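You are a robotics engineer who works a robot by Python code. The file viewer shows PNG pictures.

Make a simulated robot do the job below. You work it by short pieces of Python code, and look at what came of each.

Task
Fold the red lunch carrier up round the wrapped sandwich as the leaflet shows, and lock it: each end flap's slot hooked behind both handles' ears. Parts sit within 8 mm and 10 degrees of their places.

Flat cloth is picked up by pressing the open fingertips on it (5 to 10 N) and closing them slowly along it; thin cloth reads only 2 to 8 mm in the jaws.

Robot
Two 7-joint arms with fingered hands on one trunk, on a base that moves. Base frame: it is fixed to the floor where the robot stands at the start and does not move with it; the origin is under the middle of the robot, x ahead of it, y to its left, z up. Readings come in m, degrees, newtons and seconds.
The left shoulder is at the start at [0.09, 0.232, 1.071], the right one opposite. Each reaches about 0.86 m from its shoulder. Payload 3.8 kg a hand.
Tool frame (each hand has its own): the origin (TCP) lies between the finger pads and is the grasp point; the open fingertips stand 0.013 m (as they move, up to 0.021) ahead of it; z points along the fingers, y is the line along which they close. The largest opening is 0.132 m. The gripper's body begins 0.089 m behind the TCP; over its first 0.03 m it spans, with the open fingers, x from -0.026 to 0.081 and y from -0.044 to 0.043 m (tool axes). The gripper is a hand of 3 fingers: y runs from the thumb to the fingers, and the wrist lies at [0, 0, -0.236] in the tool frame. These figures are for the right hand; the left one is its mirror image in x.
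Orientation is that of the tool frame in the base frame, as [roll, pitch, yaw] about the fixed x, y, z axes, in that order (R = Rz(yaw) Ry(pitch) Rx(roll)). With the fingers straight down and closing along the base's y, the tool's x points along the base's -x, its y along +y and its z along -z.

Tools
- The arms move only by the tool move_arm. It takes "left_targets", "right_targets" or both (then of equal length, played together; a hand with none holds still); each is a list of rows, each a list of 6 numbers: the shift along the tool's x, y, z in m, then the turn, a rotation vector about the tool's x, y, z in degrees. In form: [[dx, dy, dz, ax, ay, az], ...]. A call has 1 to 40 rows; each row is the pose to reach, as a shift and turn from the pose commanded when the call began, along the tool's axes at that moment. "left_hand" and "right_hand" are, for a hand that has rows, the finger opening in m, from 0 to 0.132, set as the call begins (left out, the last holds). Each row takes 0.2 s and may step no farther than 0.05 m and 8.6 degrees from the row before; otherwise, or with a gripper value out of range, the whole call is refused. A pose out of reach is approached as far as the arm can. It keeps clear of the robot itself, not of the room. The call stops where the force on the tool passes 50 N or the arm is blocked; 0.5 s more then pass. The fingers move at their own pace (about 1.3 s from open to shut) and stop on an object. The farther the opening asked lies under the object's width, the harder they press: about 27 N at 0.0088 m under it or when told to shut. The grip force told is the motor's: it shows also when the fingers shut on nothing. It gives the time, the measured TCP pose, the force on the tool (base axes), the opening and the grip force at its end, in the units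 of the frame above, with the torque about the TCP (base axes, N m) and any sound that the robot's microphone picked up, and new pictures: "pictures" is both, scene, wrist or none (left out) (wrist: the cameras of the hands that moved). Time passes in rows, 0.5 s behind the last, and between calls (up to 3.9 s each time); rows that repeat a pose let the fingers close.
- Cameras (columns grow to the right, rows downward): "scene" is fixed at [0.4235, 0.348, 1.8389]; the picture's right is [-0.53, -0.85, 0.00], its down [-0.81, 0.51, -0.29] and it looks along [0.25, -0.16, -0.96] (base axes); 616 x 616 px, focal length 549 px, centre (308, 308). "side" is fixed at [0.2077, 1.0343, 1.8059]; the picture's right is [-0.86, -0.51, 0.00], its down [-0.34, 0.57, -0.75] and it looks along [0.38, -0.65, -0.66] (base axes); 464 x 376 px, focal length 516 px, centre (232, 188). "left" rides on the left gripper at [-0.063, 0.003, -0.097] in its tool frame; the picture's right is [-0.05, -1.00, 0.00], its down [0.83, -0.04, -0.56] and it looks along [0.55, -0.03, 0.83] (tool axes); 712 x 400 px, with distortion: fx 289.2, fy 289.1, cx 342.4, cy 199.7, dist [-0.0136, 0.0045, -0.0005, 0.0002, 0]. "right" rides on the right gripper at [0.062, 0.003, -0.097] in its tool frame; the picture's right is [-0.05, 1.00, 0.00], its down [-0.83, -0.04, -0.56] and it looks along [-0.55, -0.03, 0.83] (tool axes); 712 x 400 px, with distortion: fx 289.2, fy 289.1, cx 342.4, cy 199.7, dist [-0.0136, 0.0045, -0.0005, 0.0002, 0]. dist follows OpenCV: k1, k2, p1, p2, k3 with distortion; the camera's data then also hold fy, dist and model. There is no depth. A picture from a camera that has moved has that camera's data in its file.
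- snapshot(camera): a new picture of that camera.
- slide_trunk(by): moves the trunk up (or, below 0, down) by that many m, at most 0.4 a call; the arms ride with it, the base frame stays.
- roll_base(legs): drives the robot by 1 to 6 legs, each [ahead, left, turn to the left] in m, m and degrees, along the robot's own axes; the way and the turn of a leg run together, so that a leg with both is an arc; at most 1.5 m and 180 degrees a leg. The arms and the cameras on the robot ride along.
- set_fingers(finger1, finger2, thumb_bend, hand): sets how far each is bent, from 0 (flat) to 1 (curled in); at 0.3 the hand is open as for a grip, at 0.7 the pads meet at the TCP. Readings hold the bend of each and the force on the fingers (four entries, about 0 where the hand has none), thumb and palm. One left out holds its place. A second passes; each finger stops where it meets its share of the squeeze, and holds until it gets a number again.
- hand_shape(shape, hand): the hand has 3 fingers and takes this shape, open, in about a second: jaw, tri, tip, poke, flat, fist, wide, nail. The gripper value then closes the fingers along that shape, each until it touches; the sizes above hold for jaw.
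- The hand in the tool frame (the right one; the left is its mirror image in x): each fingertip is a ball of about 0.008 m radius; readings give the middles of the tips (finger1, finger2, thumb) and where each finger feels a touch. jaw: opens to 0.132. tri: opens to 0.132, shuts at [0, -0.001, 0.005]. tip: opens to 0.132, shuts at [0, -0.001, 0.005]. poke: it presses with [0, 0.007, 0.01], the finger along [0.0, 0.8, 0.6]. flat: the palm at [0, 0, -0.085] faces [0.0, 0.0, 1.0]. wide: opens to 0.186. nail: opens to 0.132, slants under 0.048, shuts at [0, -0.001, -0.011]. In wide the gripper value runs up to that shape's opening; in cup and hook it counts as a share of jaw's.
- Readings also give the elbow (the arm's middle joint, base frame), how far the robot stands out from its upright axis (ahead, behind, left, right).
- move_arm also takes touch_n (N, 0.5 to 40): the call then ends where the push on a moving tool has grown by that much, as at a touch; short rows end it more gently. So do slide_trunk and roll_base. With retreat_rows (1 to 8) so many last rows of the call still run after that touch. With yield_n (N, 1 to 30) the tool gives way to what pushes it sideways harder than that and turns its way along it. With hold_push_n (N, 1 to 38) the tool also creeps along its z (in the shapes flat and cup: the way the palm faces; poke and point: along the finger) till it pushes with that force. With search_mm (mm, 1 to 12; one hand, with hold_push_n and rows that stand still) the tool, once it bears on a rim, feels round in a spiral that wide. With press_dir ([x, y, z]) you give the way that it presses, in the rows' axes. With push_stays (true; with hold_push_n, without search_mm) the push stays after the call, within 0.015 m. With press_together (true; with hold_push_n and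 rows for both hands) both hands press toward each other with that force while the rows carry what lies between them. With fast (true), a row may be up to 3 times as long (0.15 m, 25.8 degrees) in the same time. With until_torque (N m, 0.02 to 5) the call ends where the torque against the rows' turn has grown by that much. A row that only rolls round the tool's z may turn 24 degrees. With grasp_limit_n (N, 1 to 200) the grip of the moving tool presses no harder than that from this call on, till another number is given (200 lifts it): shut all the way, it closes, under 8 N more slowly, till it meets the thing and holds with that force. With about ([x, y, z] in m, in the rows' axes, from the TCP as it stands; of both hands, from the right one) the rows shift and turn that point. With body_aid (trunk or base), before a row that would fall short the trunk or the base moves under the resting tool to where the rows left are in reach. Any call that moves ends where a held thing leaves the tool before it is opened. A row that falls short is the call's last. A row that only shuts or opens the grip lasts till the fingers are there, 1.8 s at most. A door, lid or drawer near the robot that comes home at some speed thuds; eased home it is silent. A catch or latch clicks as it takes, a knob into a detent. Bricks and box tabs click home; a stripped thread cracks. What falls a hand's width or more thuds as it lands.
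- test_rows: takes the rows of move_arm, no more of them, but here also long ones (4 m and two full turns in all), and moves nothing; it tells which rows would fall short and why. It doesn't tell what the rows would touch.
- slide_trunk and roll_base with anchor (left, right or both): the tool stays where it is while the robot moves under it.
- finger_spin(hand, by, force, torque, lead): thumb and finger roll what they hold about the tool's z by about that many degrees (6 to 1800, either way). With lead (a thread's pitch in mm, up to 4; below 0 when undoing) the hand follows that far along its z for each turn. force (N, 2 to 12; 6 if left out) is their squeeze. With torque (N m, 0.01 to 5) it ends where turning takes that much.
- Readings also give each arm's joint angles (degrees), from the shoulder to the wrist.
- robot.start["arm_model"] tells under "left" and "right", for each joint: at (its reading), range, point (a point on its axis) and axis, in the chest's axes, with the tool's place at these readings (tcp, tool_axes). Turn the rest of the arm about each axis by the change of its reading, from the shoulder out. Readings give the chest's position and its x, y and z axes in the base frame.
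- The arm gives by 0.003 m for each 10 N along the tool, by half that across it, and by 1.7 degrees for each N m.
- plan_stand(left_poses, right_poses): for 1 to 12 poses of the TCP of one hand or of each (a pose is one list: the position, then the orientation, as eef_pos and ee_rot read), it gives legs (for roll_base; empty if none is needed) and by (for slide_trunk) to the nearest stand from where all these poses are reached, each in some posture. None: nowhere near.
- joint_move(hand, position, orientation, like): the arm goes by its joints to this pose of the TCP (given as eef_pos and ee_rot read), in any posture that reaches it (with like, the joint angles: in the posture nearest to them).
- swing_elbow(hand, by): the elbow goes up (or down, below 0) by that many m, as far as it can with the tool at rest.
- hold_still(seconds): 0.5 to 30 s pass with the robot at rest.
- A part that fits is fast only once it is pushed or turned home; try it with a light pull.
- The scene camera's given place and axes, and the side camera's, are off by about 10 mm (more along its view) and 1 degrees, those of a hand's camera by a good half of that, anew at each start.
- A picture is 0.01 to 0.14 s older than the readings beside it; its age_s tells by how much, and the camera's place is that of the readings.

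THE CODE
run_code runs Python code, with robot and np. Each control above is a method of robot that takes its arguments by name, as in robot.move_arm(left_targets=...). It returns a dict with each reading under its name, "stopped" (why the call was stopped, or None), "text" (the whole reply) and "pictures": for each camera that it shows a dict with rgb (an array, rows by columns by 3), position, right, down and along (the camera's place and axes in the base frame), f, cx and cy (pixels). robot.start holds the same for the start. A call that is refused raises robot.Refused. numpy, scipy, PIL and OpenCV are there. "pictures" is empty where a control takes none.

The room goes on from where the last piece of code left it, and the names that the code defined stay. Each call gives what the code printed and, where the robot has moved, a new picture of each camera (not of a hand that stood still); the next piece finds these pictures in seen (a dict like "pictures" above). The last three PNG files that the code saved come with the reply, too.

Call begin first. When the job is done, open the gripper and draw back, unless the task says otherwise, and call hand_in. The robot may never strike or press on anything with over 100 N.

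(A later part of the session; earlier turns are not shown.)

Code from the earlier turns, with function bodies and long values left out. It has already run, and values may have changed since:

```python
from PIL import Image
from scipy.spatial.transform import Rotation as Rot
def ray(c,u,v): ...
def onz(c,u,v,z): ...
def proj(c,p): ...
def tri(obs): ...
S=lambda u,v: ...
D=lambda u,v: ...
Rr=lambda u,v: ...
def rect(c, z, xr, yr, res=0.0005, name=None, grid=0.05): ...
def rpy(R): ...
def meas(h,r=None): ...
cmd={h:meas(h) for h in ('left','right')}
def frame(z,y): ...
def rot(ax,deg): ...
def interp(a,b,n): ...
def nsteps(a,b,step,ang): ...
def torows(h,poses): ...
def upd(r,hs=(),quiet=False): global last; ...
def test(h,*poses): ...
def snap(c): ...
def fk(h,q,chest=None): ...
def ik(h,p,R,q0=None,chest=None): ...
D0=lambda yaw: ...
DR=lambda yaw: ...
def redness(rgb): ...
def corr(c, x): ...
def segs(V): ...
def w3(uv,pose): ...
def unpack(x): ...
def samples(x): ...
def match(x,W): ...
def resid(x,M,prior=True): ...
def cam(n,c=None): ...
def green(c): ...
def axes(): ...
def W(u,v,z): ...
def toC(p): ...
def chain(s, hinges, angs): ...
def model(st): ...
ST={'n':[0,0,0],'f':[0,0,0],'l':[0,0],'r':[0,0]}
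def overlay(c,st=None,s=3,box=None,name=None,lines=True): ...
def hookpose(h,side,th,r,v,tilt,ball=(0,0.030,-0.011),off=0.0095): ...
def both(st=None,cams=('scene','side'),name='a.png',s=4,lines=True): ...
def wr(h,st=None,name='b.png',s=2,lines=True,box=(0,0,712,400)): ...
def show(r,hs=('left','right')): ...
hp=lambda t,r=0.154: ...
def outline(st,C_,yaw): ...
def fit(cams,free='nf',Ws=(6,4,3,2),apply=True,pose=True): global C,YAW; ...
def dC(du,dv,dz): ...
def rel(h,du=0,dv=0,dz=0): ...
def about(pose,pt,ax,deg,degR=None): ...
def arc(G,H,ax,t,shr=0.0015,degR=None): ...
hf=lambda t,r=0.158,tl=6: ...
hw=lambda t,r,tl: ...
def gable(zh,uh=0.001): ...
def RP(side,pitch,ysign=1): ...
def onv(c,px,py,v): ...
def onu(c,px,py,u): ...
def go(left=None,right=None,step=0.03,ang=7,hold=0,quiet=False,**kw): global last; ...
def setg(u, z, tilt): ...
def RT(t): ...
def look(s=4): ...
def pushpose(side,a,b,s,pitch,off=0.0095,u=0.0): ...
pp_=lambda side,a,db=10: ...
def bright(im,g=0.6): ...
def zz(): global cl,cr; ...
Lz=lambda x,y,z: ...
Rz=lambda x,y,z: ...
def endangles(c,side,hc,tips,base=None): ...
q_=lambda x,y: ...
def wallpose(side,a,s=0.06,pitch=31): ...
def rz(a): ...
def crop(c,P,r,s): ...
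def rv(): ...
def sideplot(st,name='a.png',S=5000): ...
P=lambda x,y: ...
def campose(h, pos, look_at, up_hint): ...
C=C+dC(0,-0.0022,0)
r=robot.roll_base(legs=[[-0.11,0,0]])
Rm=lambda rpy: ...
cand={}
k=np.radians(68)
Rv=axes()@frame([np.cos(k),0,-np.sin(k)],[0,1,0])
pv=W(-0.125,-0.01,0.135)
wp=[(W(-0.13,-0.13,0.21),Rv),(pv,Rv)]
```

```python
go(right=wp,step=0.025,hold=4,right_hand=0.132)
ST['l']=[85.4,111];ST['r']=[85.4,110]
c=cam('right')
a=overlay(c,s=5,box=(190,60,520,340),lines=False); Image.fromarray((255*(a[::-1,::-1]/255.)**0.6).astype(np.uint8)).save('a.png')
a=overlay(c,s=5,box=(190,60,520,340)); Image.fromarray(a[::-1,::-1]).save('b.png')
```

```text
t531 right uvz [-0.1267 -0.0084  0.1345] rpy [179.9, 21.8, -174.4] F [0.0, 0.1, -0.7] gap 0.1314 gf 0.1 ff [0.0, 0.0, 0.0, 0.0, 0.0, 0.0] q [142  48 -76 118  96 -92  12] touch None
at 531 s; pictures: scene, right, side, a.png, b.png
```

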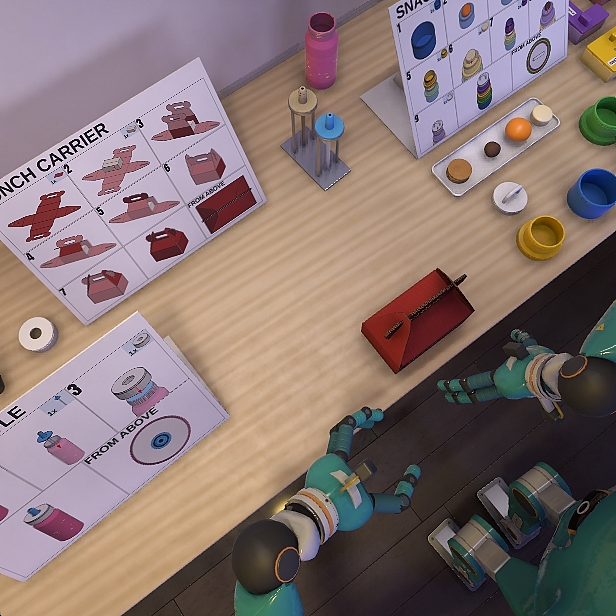

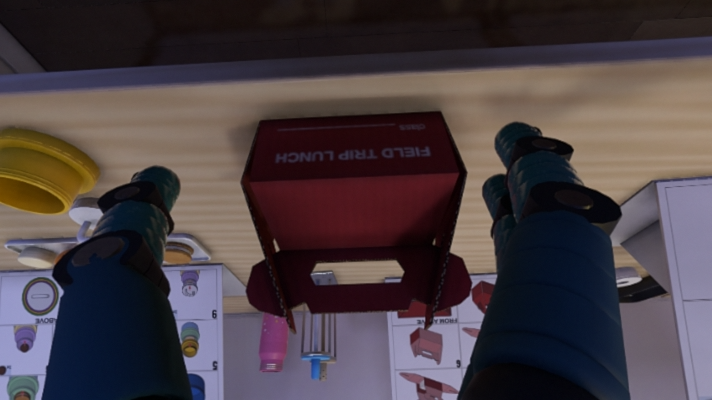

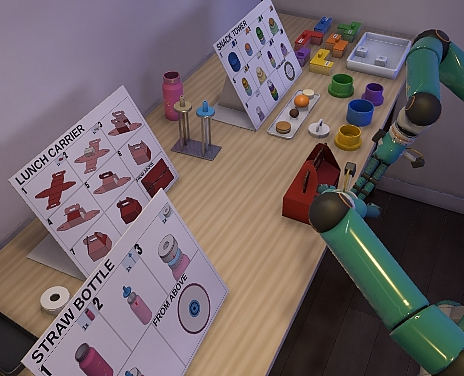

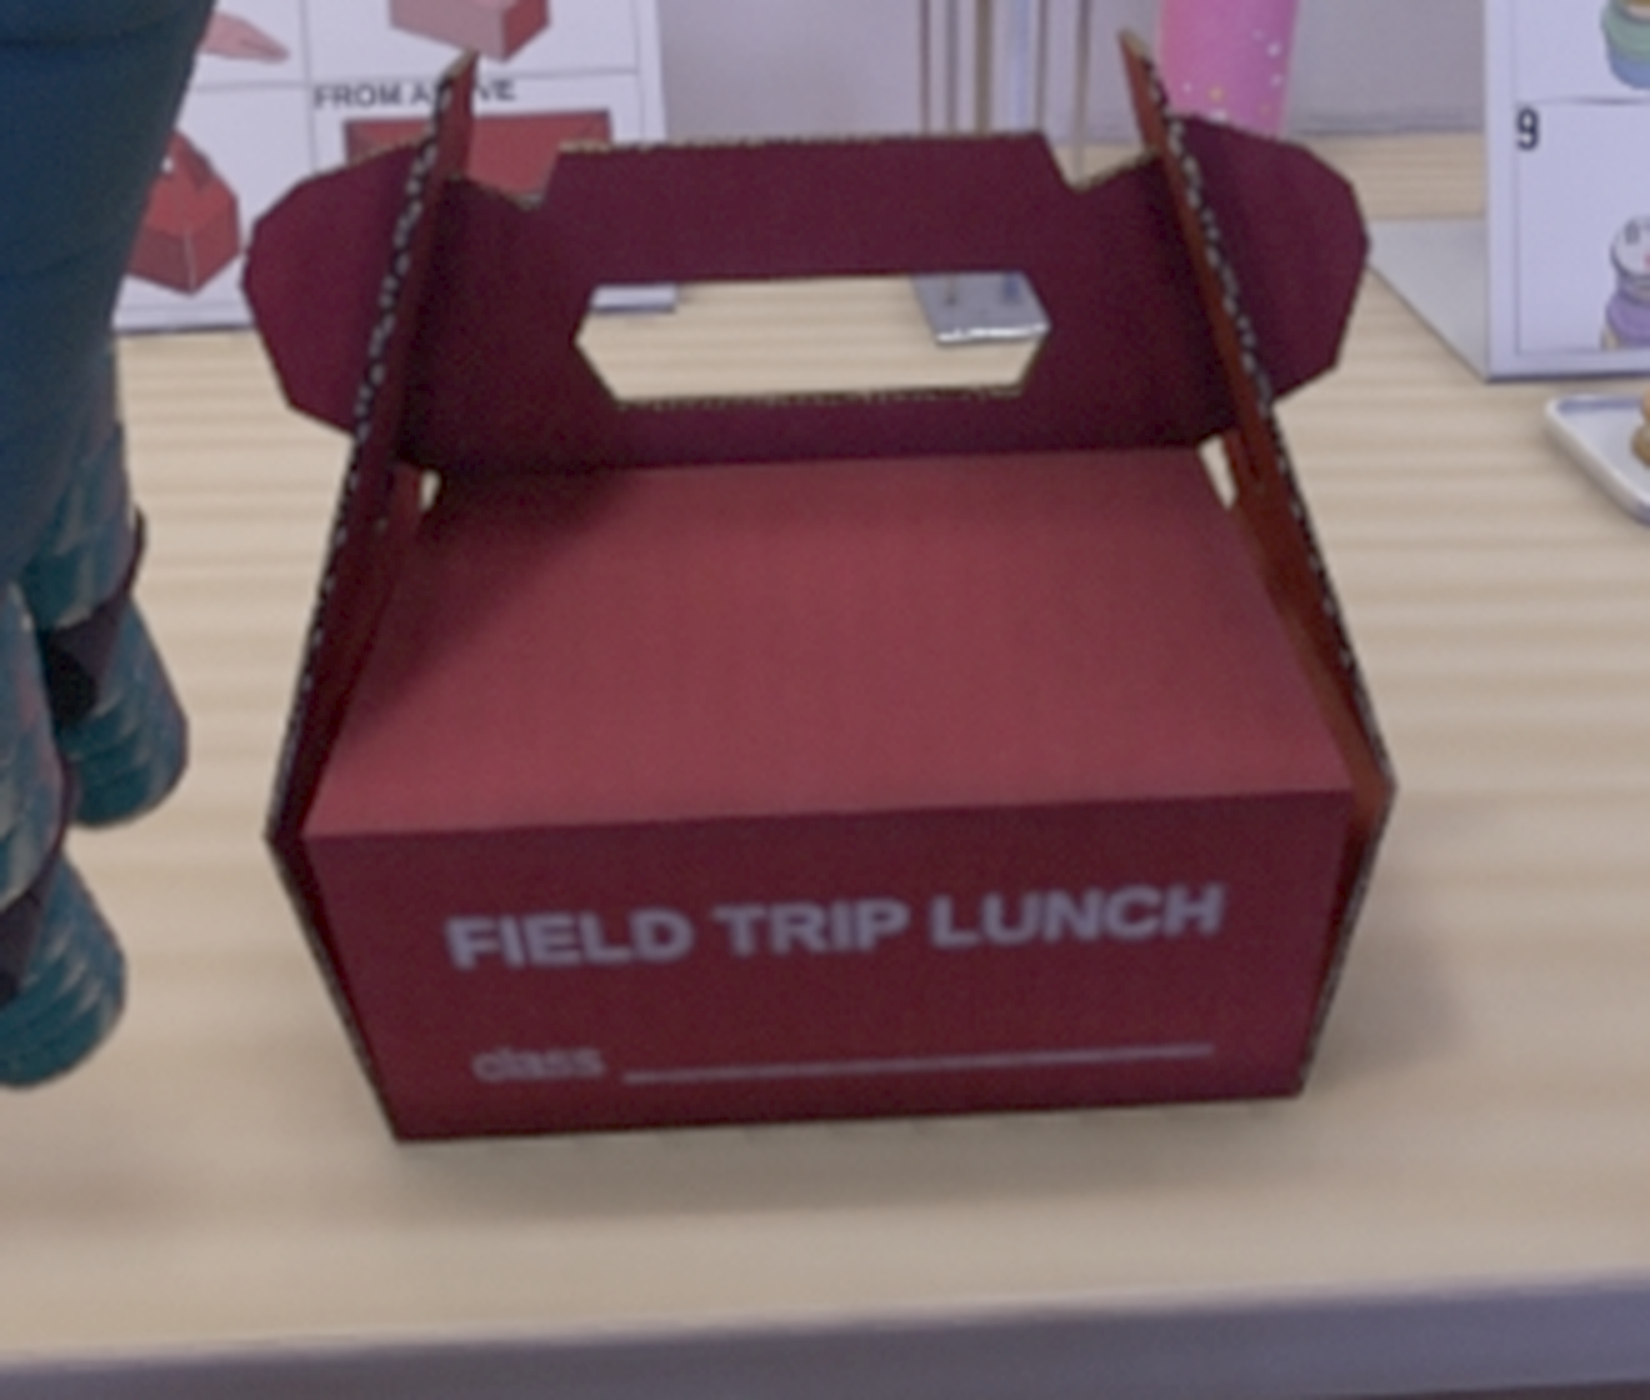

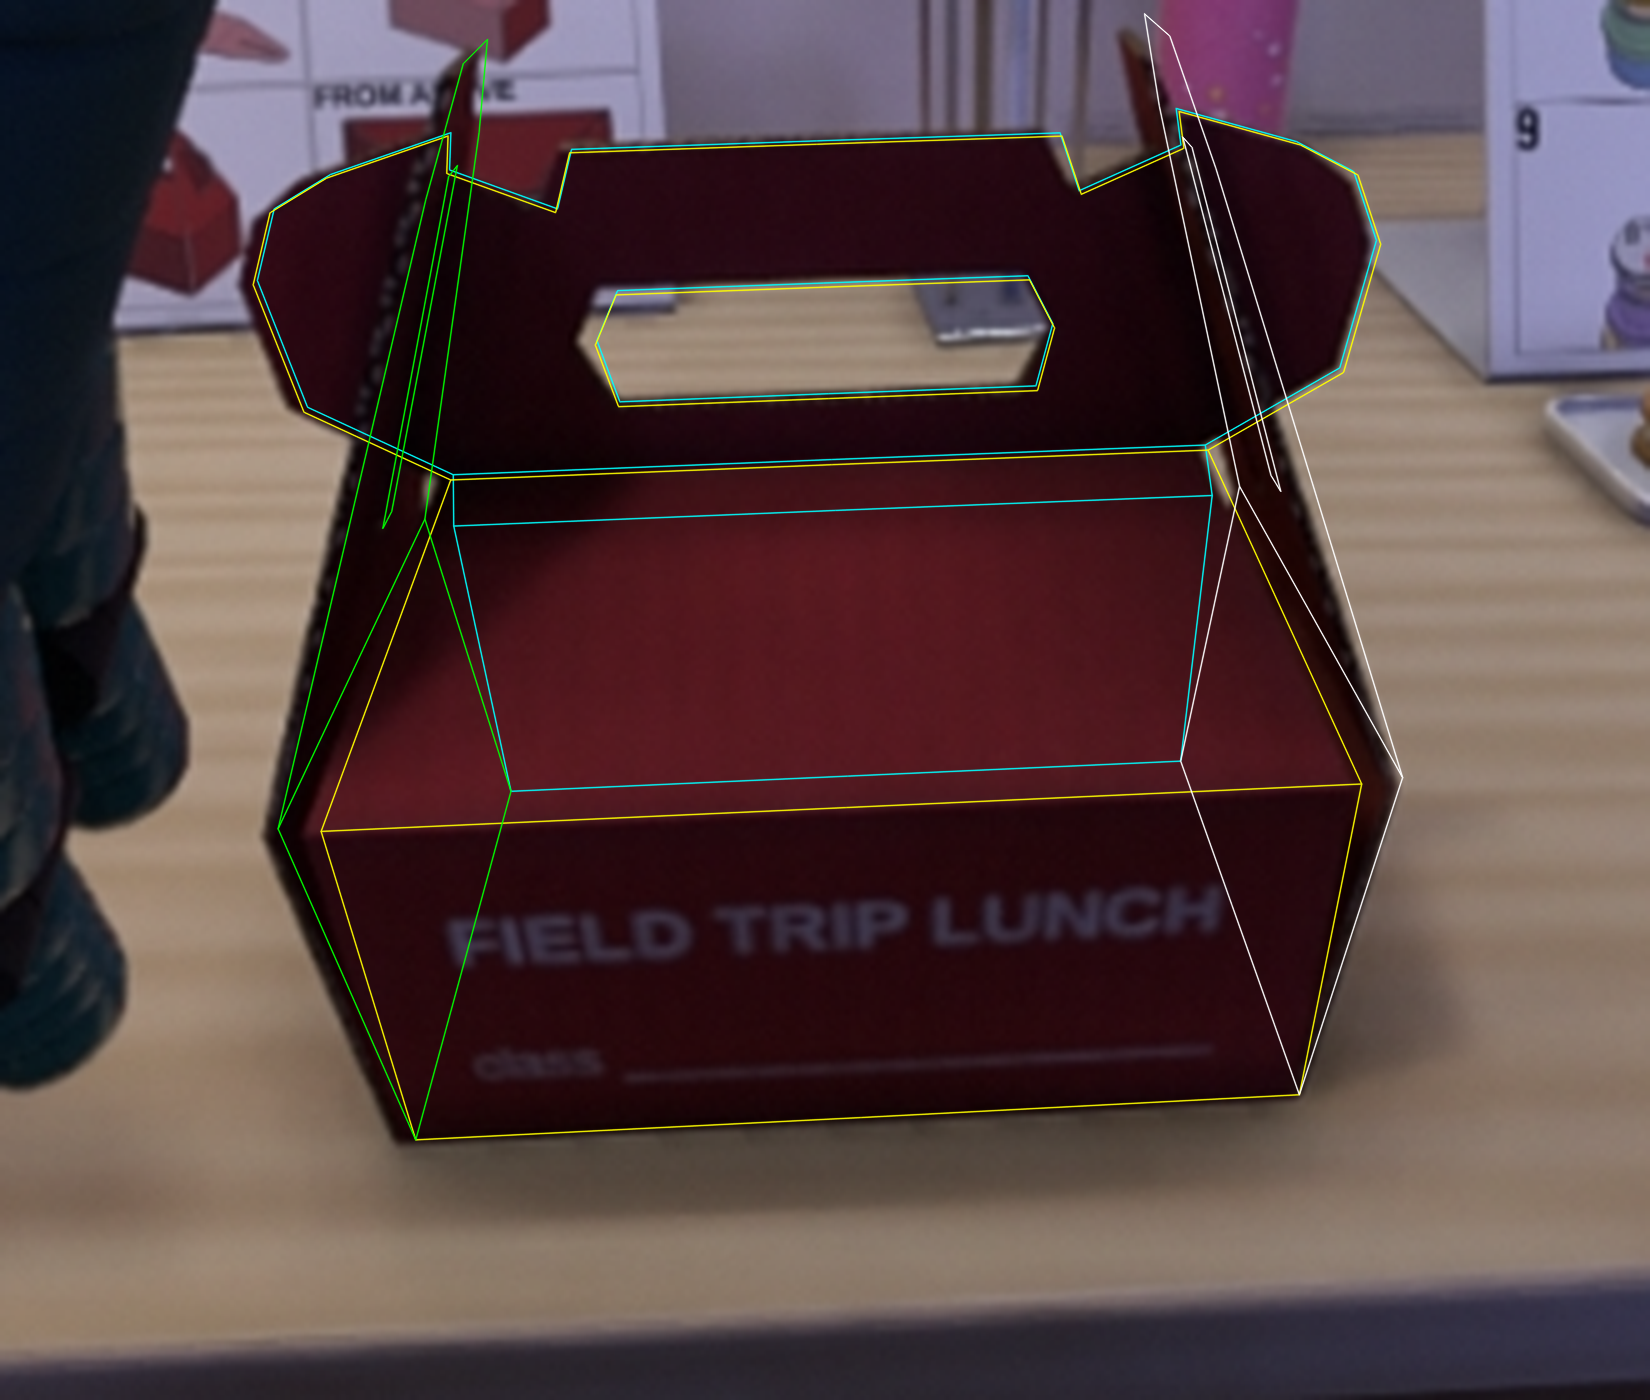

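```python
s0=snap('scene')['rgb'].astype(float)
go(right=(W(-0.16,-0.17,0.23),Rv),left=rel('left',-0.02,0.02,0.01),step=0.025,hold=3,left_hand=0.132,right_hand=0.132)
upd(robot.hold_still(seconds=10))
s1=snap('scene')['rgb'].astype(float)
box=(340,250,500,390)
a=[np.array(Image.fromarray(x.astype(np.uint8)).crop(box).resize((640,560),Image.LANCZOS)) for x in (s0,s1,np.clip(abs(s1-s0)*3,0,255))]
Image.fromarray(np.hstack(a)).save('a.png')
st0=robot.start['pictures']['scene']['rgb']
Image.fromarray(np.hstack([st0,s1.astype(np.uint8),np.clip(abs(s1-st0)*2,0,255).astype(np.uint8)])).save('b.png')
```

```text
t533 left uvz [-0.1508  0.2223  0.2401] rpy [179.7, 55.0, 95.6] F [1.0, 0.1, 1.1] gap 0.1314 gf 0.1 ff [0.1, 0.0, 0.0, 0.0, 0.0, 0.0] q [ 78 115 -29 109 164 -74  25] touch None
 t533 right uvz [-0.1604 -0.1696  0.2295] rpy [179.9, 21.8, -174.5] F [-0.1, 0.0, 0.9] gap 0.1314 gf 0.0 ff [0.1, 0.0, 0.1, 0.1, 0.0, 0.0] q [ 146   79  -65  127  113 -101   -5] touch None
 t543 left uvz [-0.1507  0.2223  0.24  ] rpy [179.7, 55.0, 95.5] F [0.3, 0.5, -0.3] gap 0.1314 gf 0.1 ff [0.1, 0.1, 0.0, 0.1, 0.1, 0.0] q [ 78 115 -29 109 164 -74  25] touch None
 t543 right uvz [-0.1604 -0.1695  0.2296] rpy [179.9, 21.8, -174.5] F [0.3, 0.0, 0.9] gap 0.1314 gf 0.0 ff [0.0, 0.0, 0.1, 0.0, 0.0, 0.0] q [ 146   79  -64  128  113 -101   -5] touch None
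at 543 s; pictures: scene, right, left, side, a.png, b.png
```

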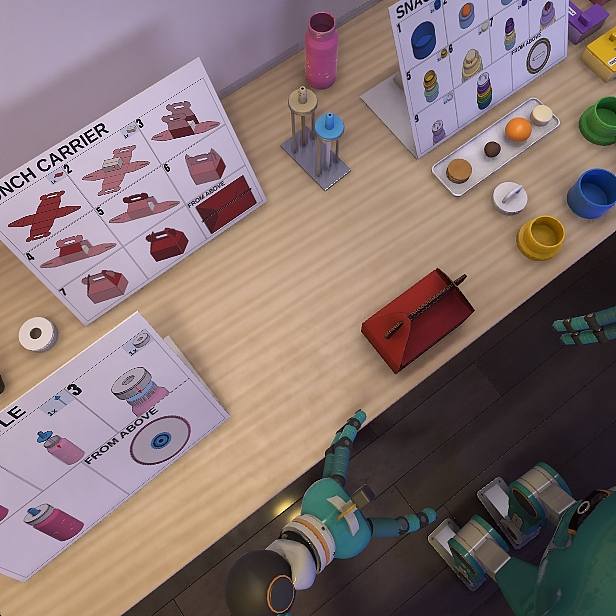

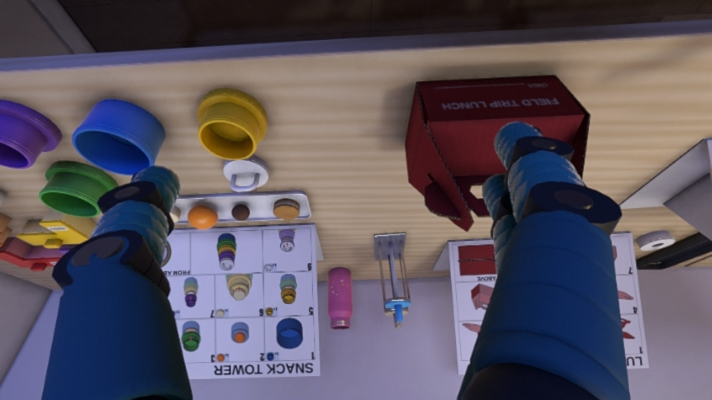

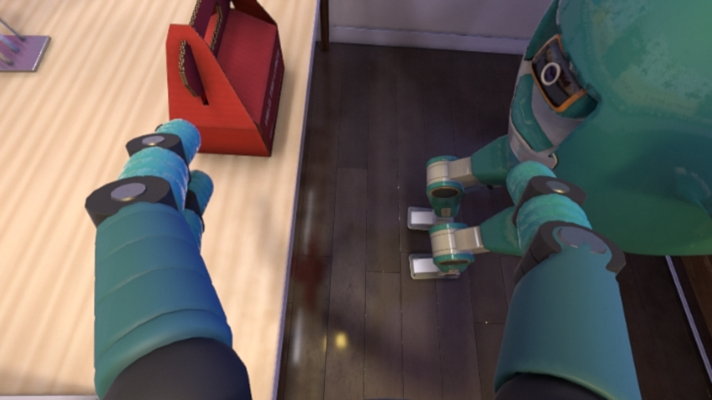

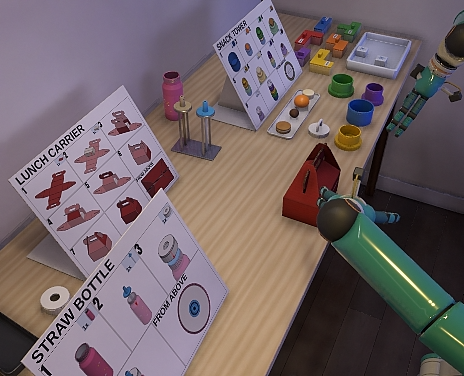

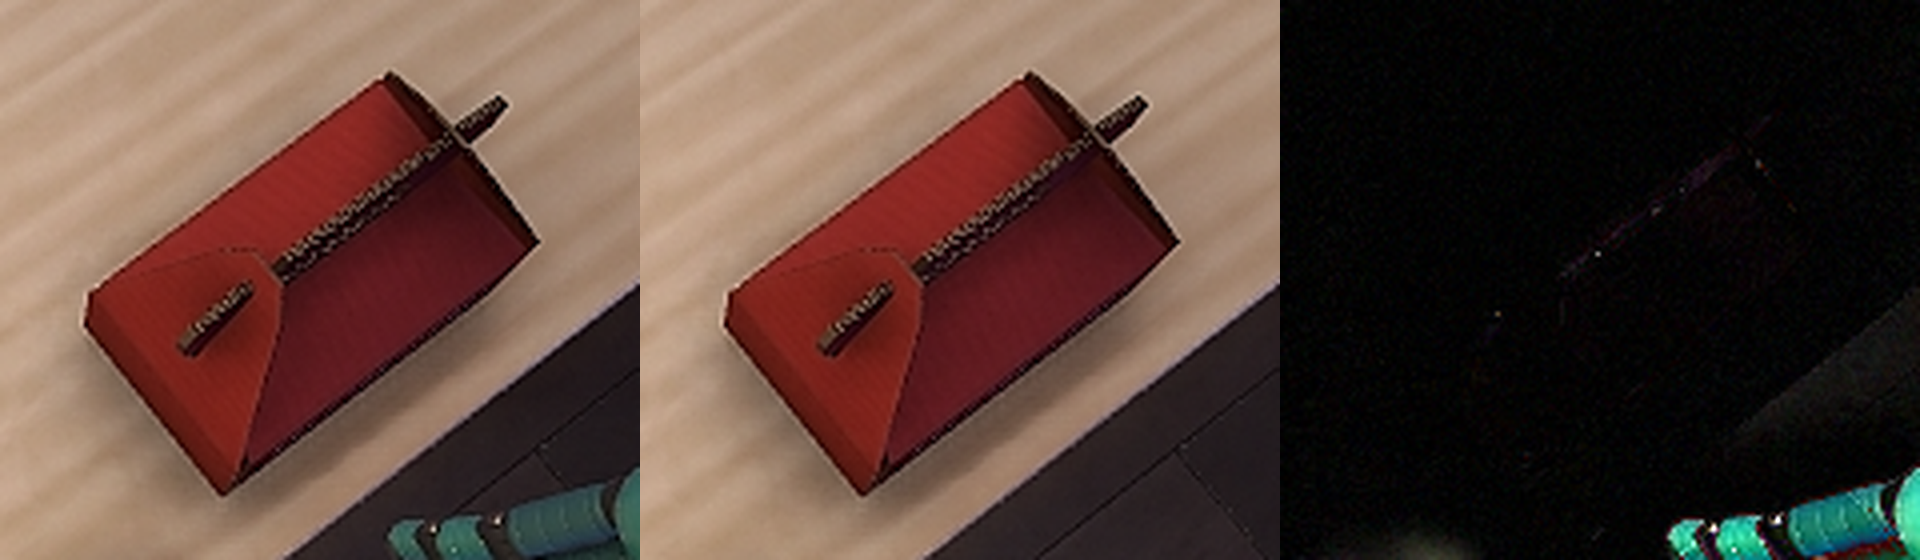

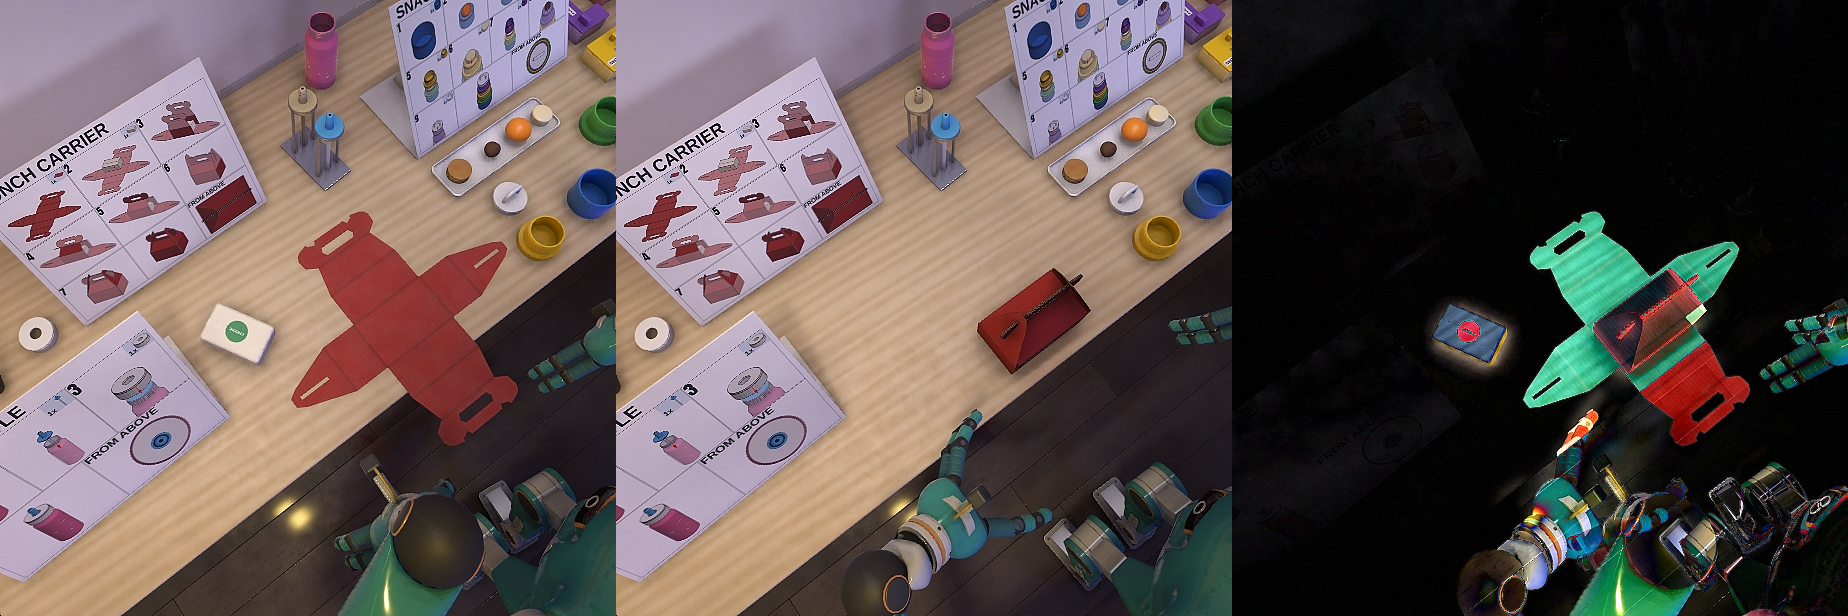

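Request:
hand_in()

```text
Handed in.
```

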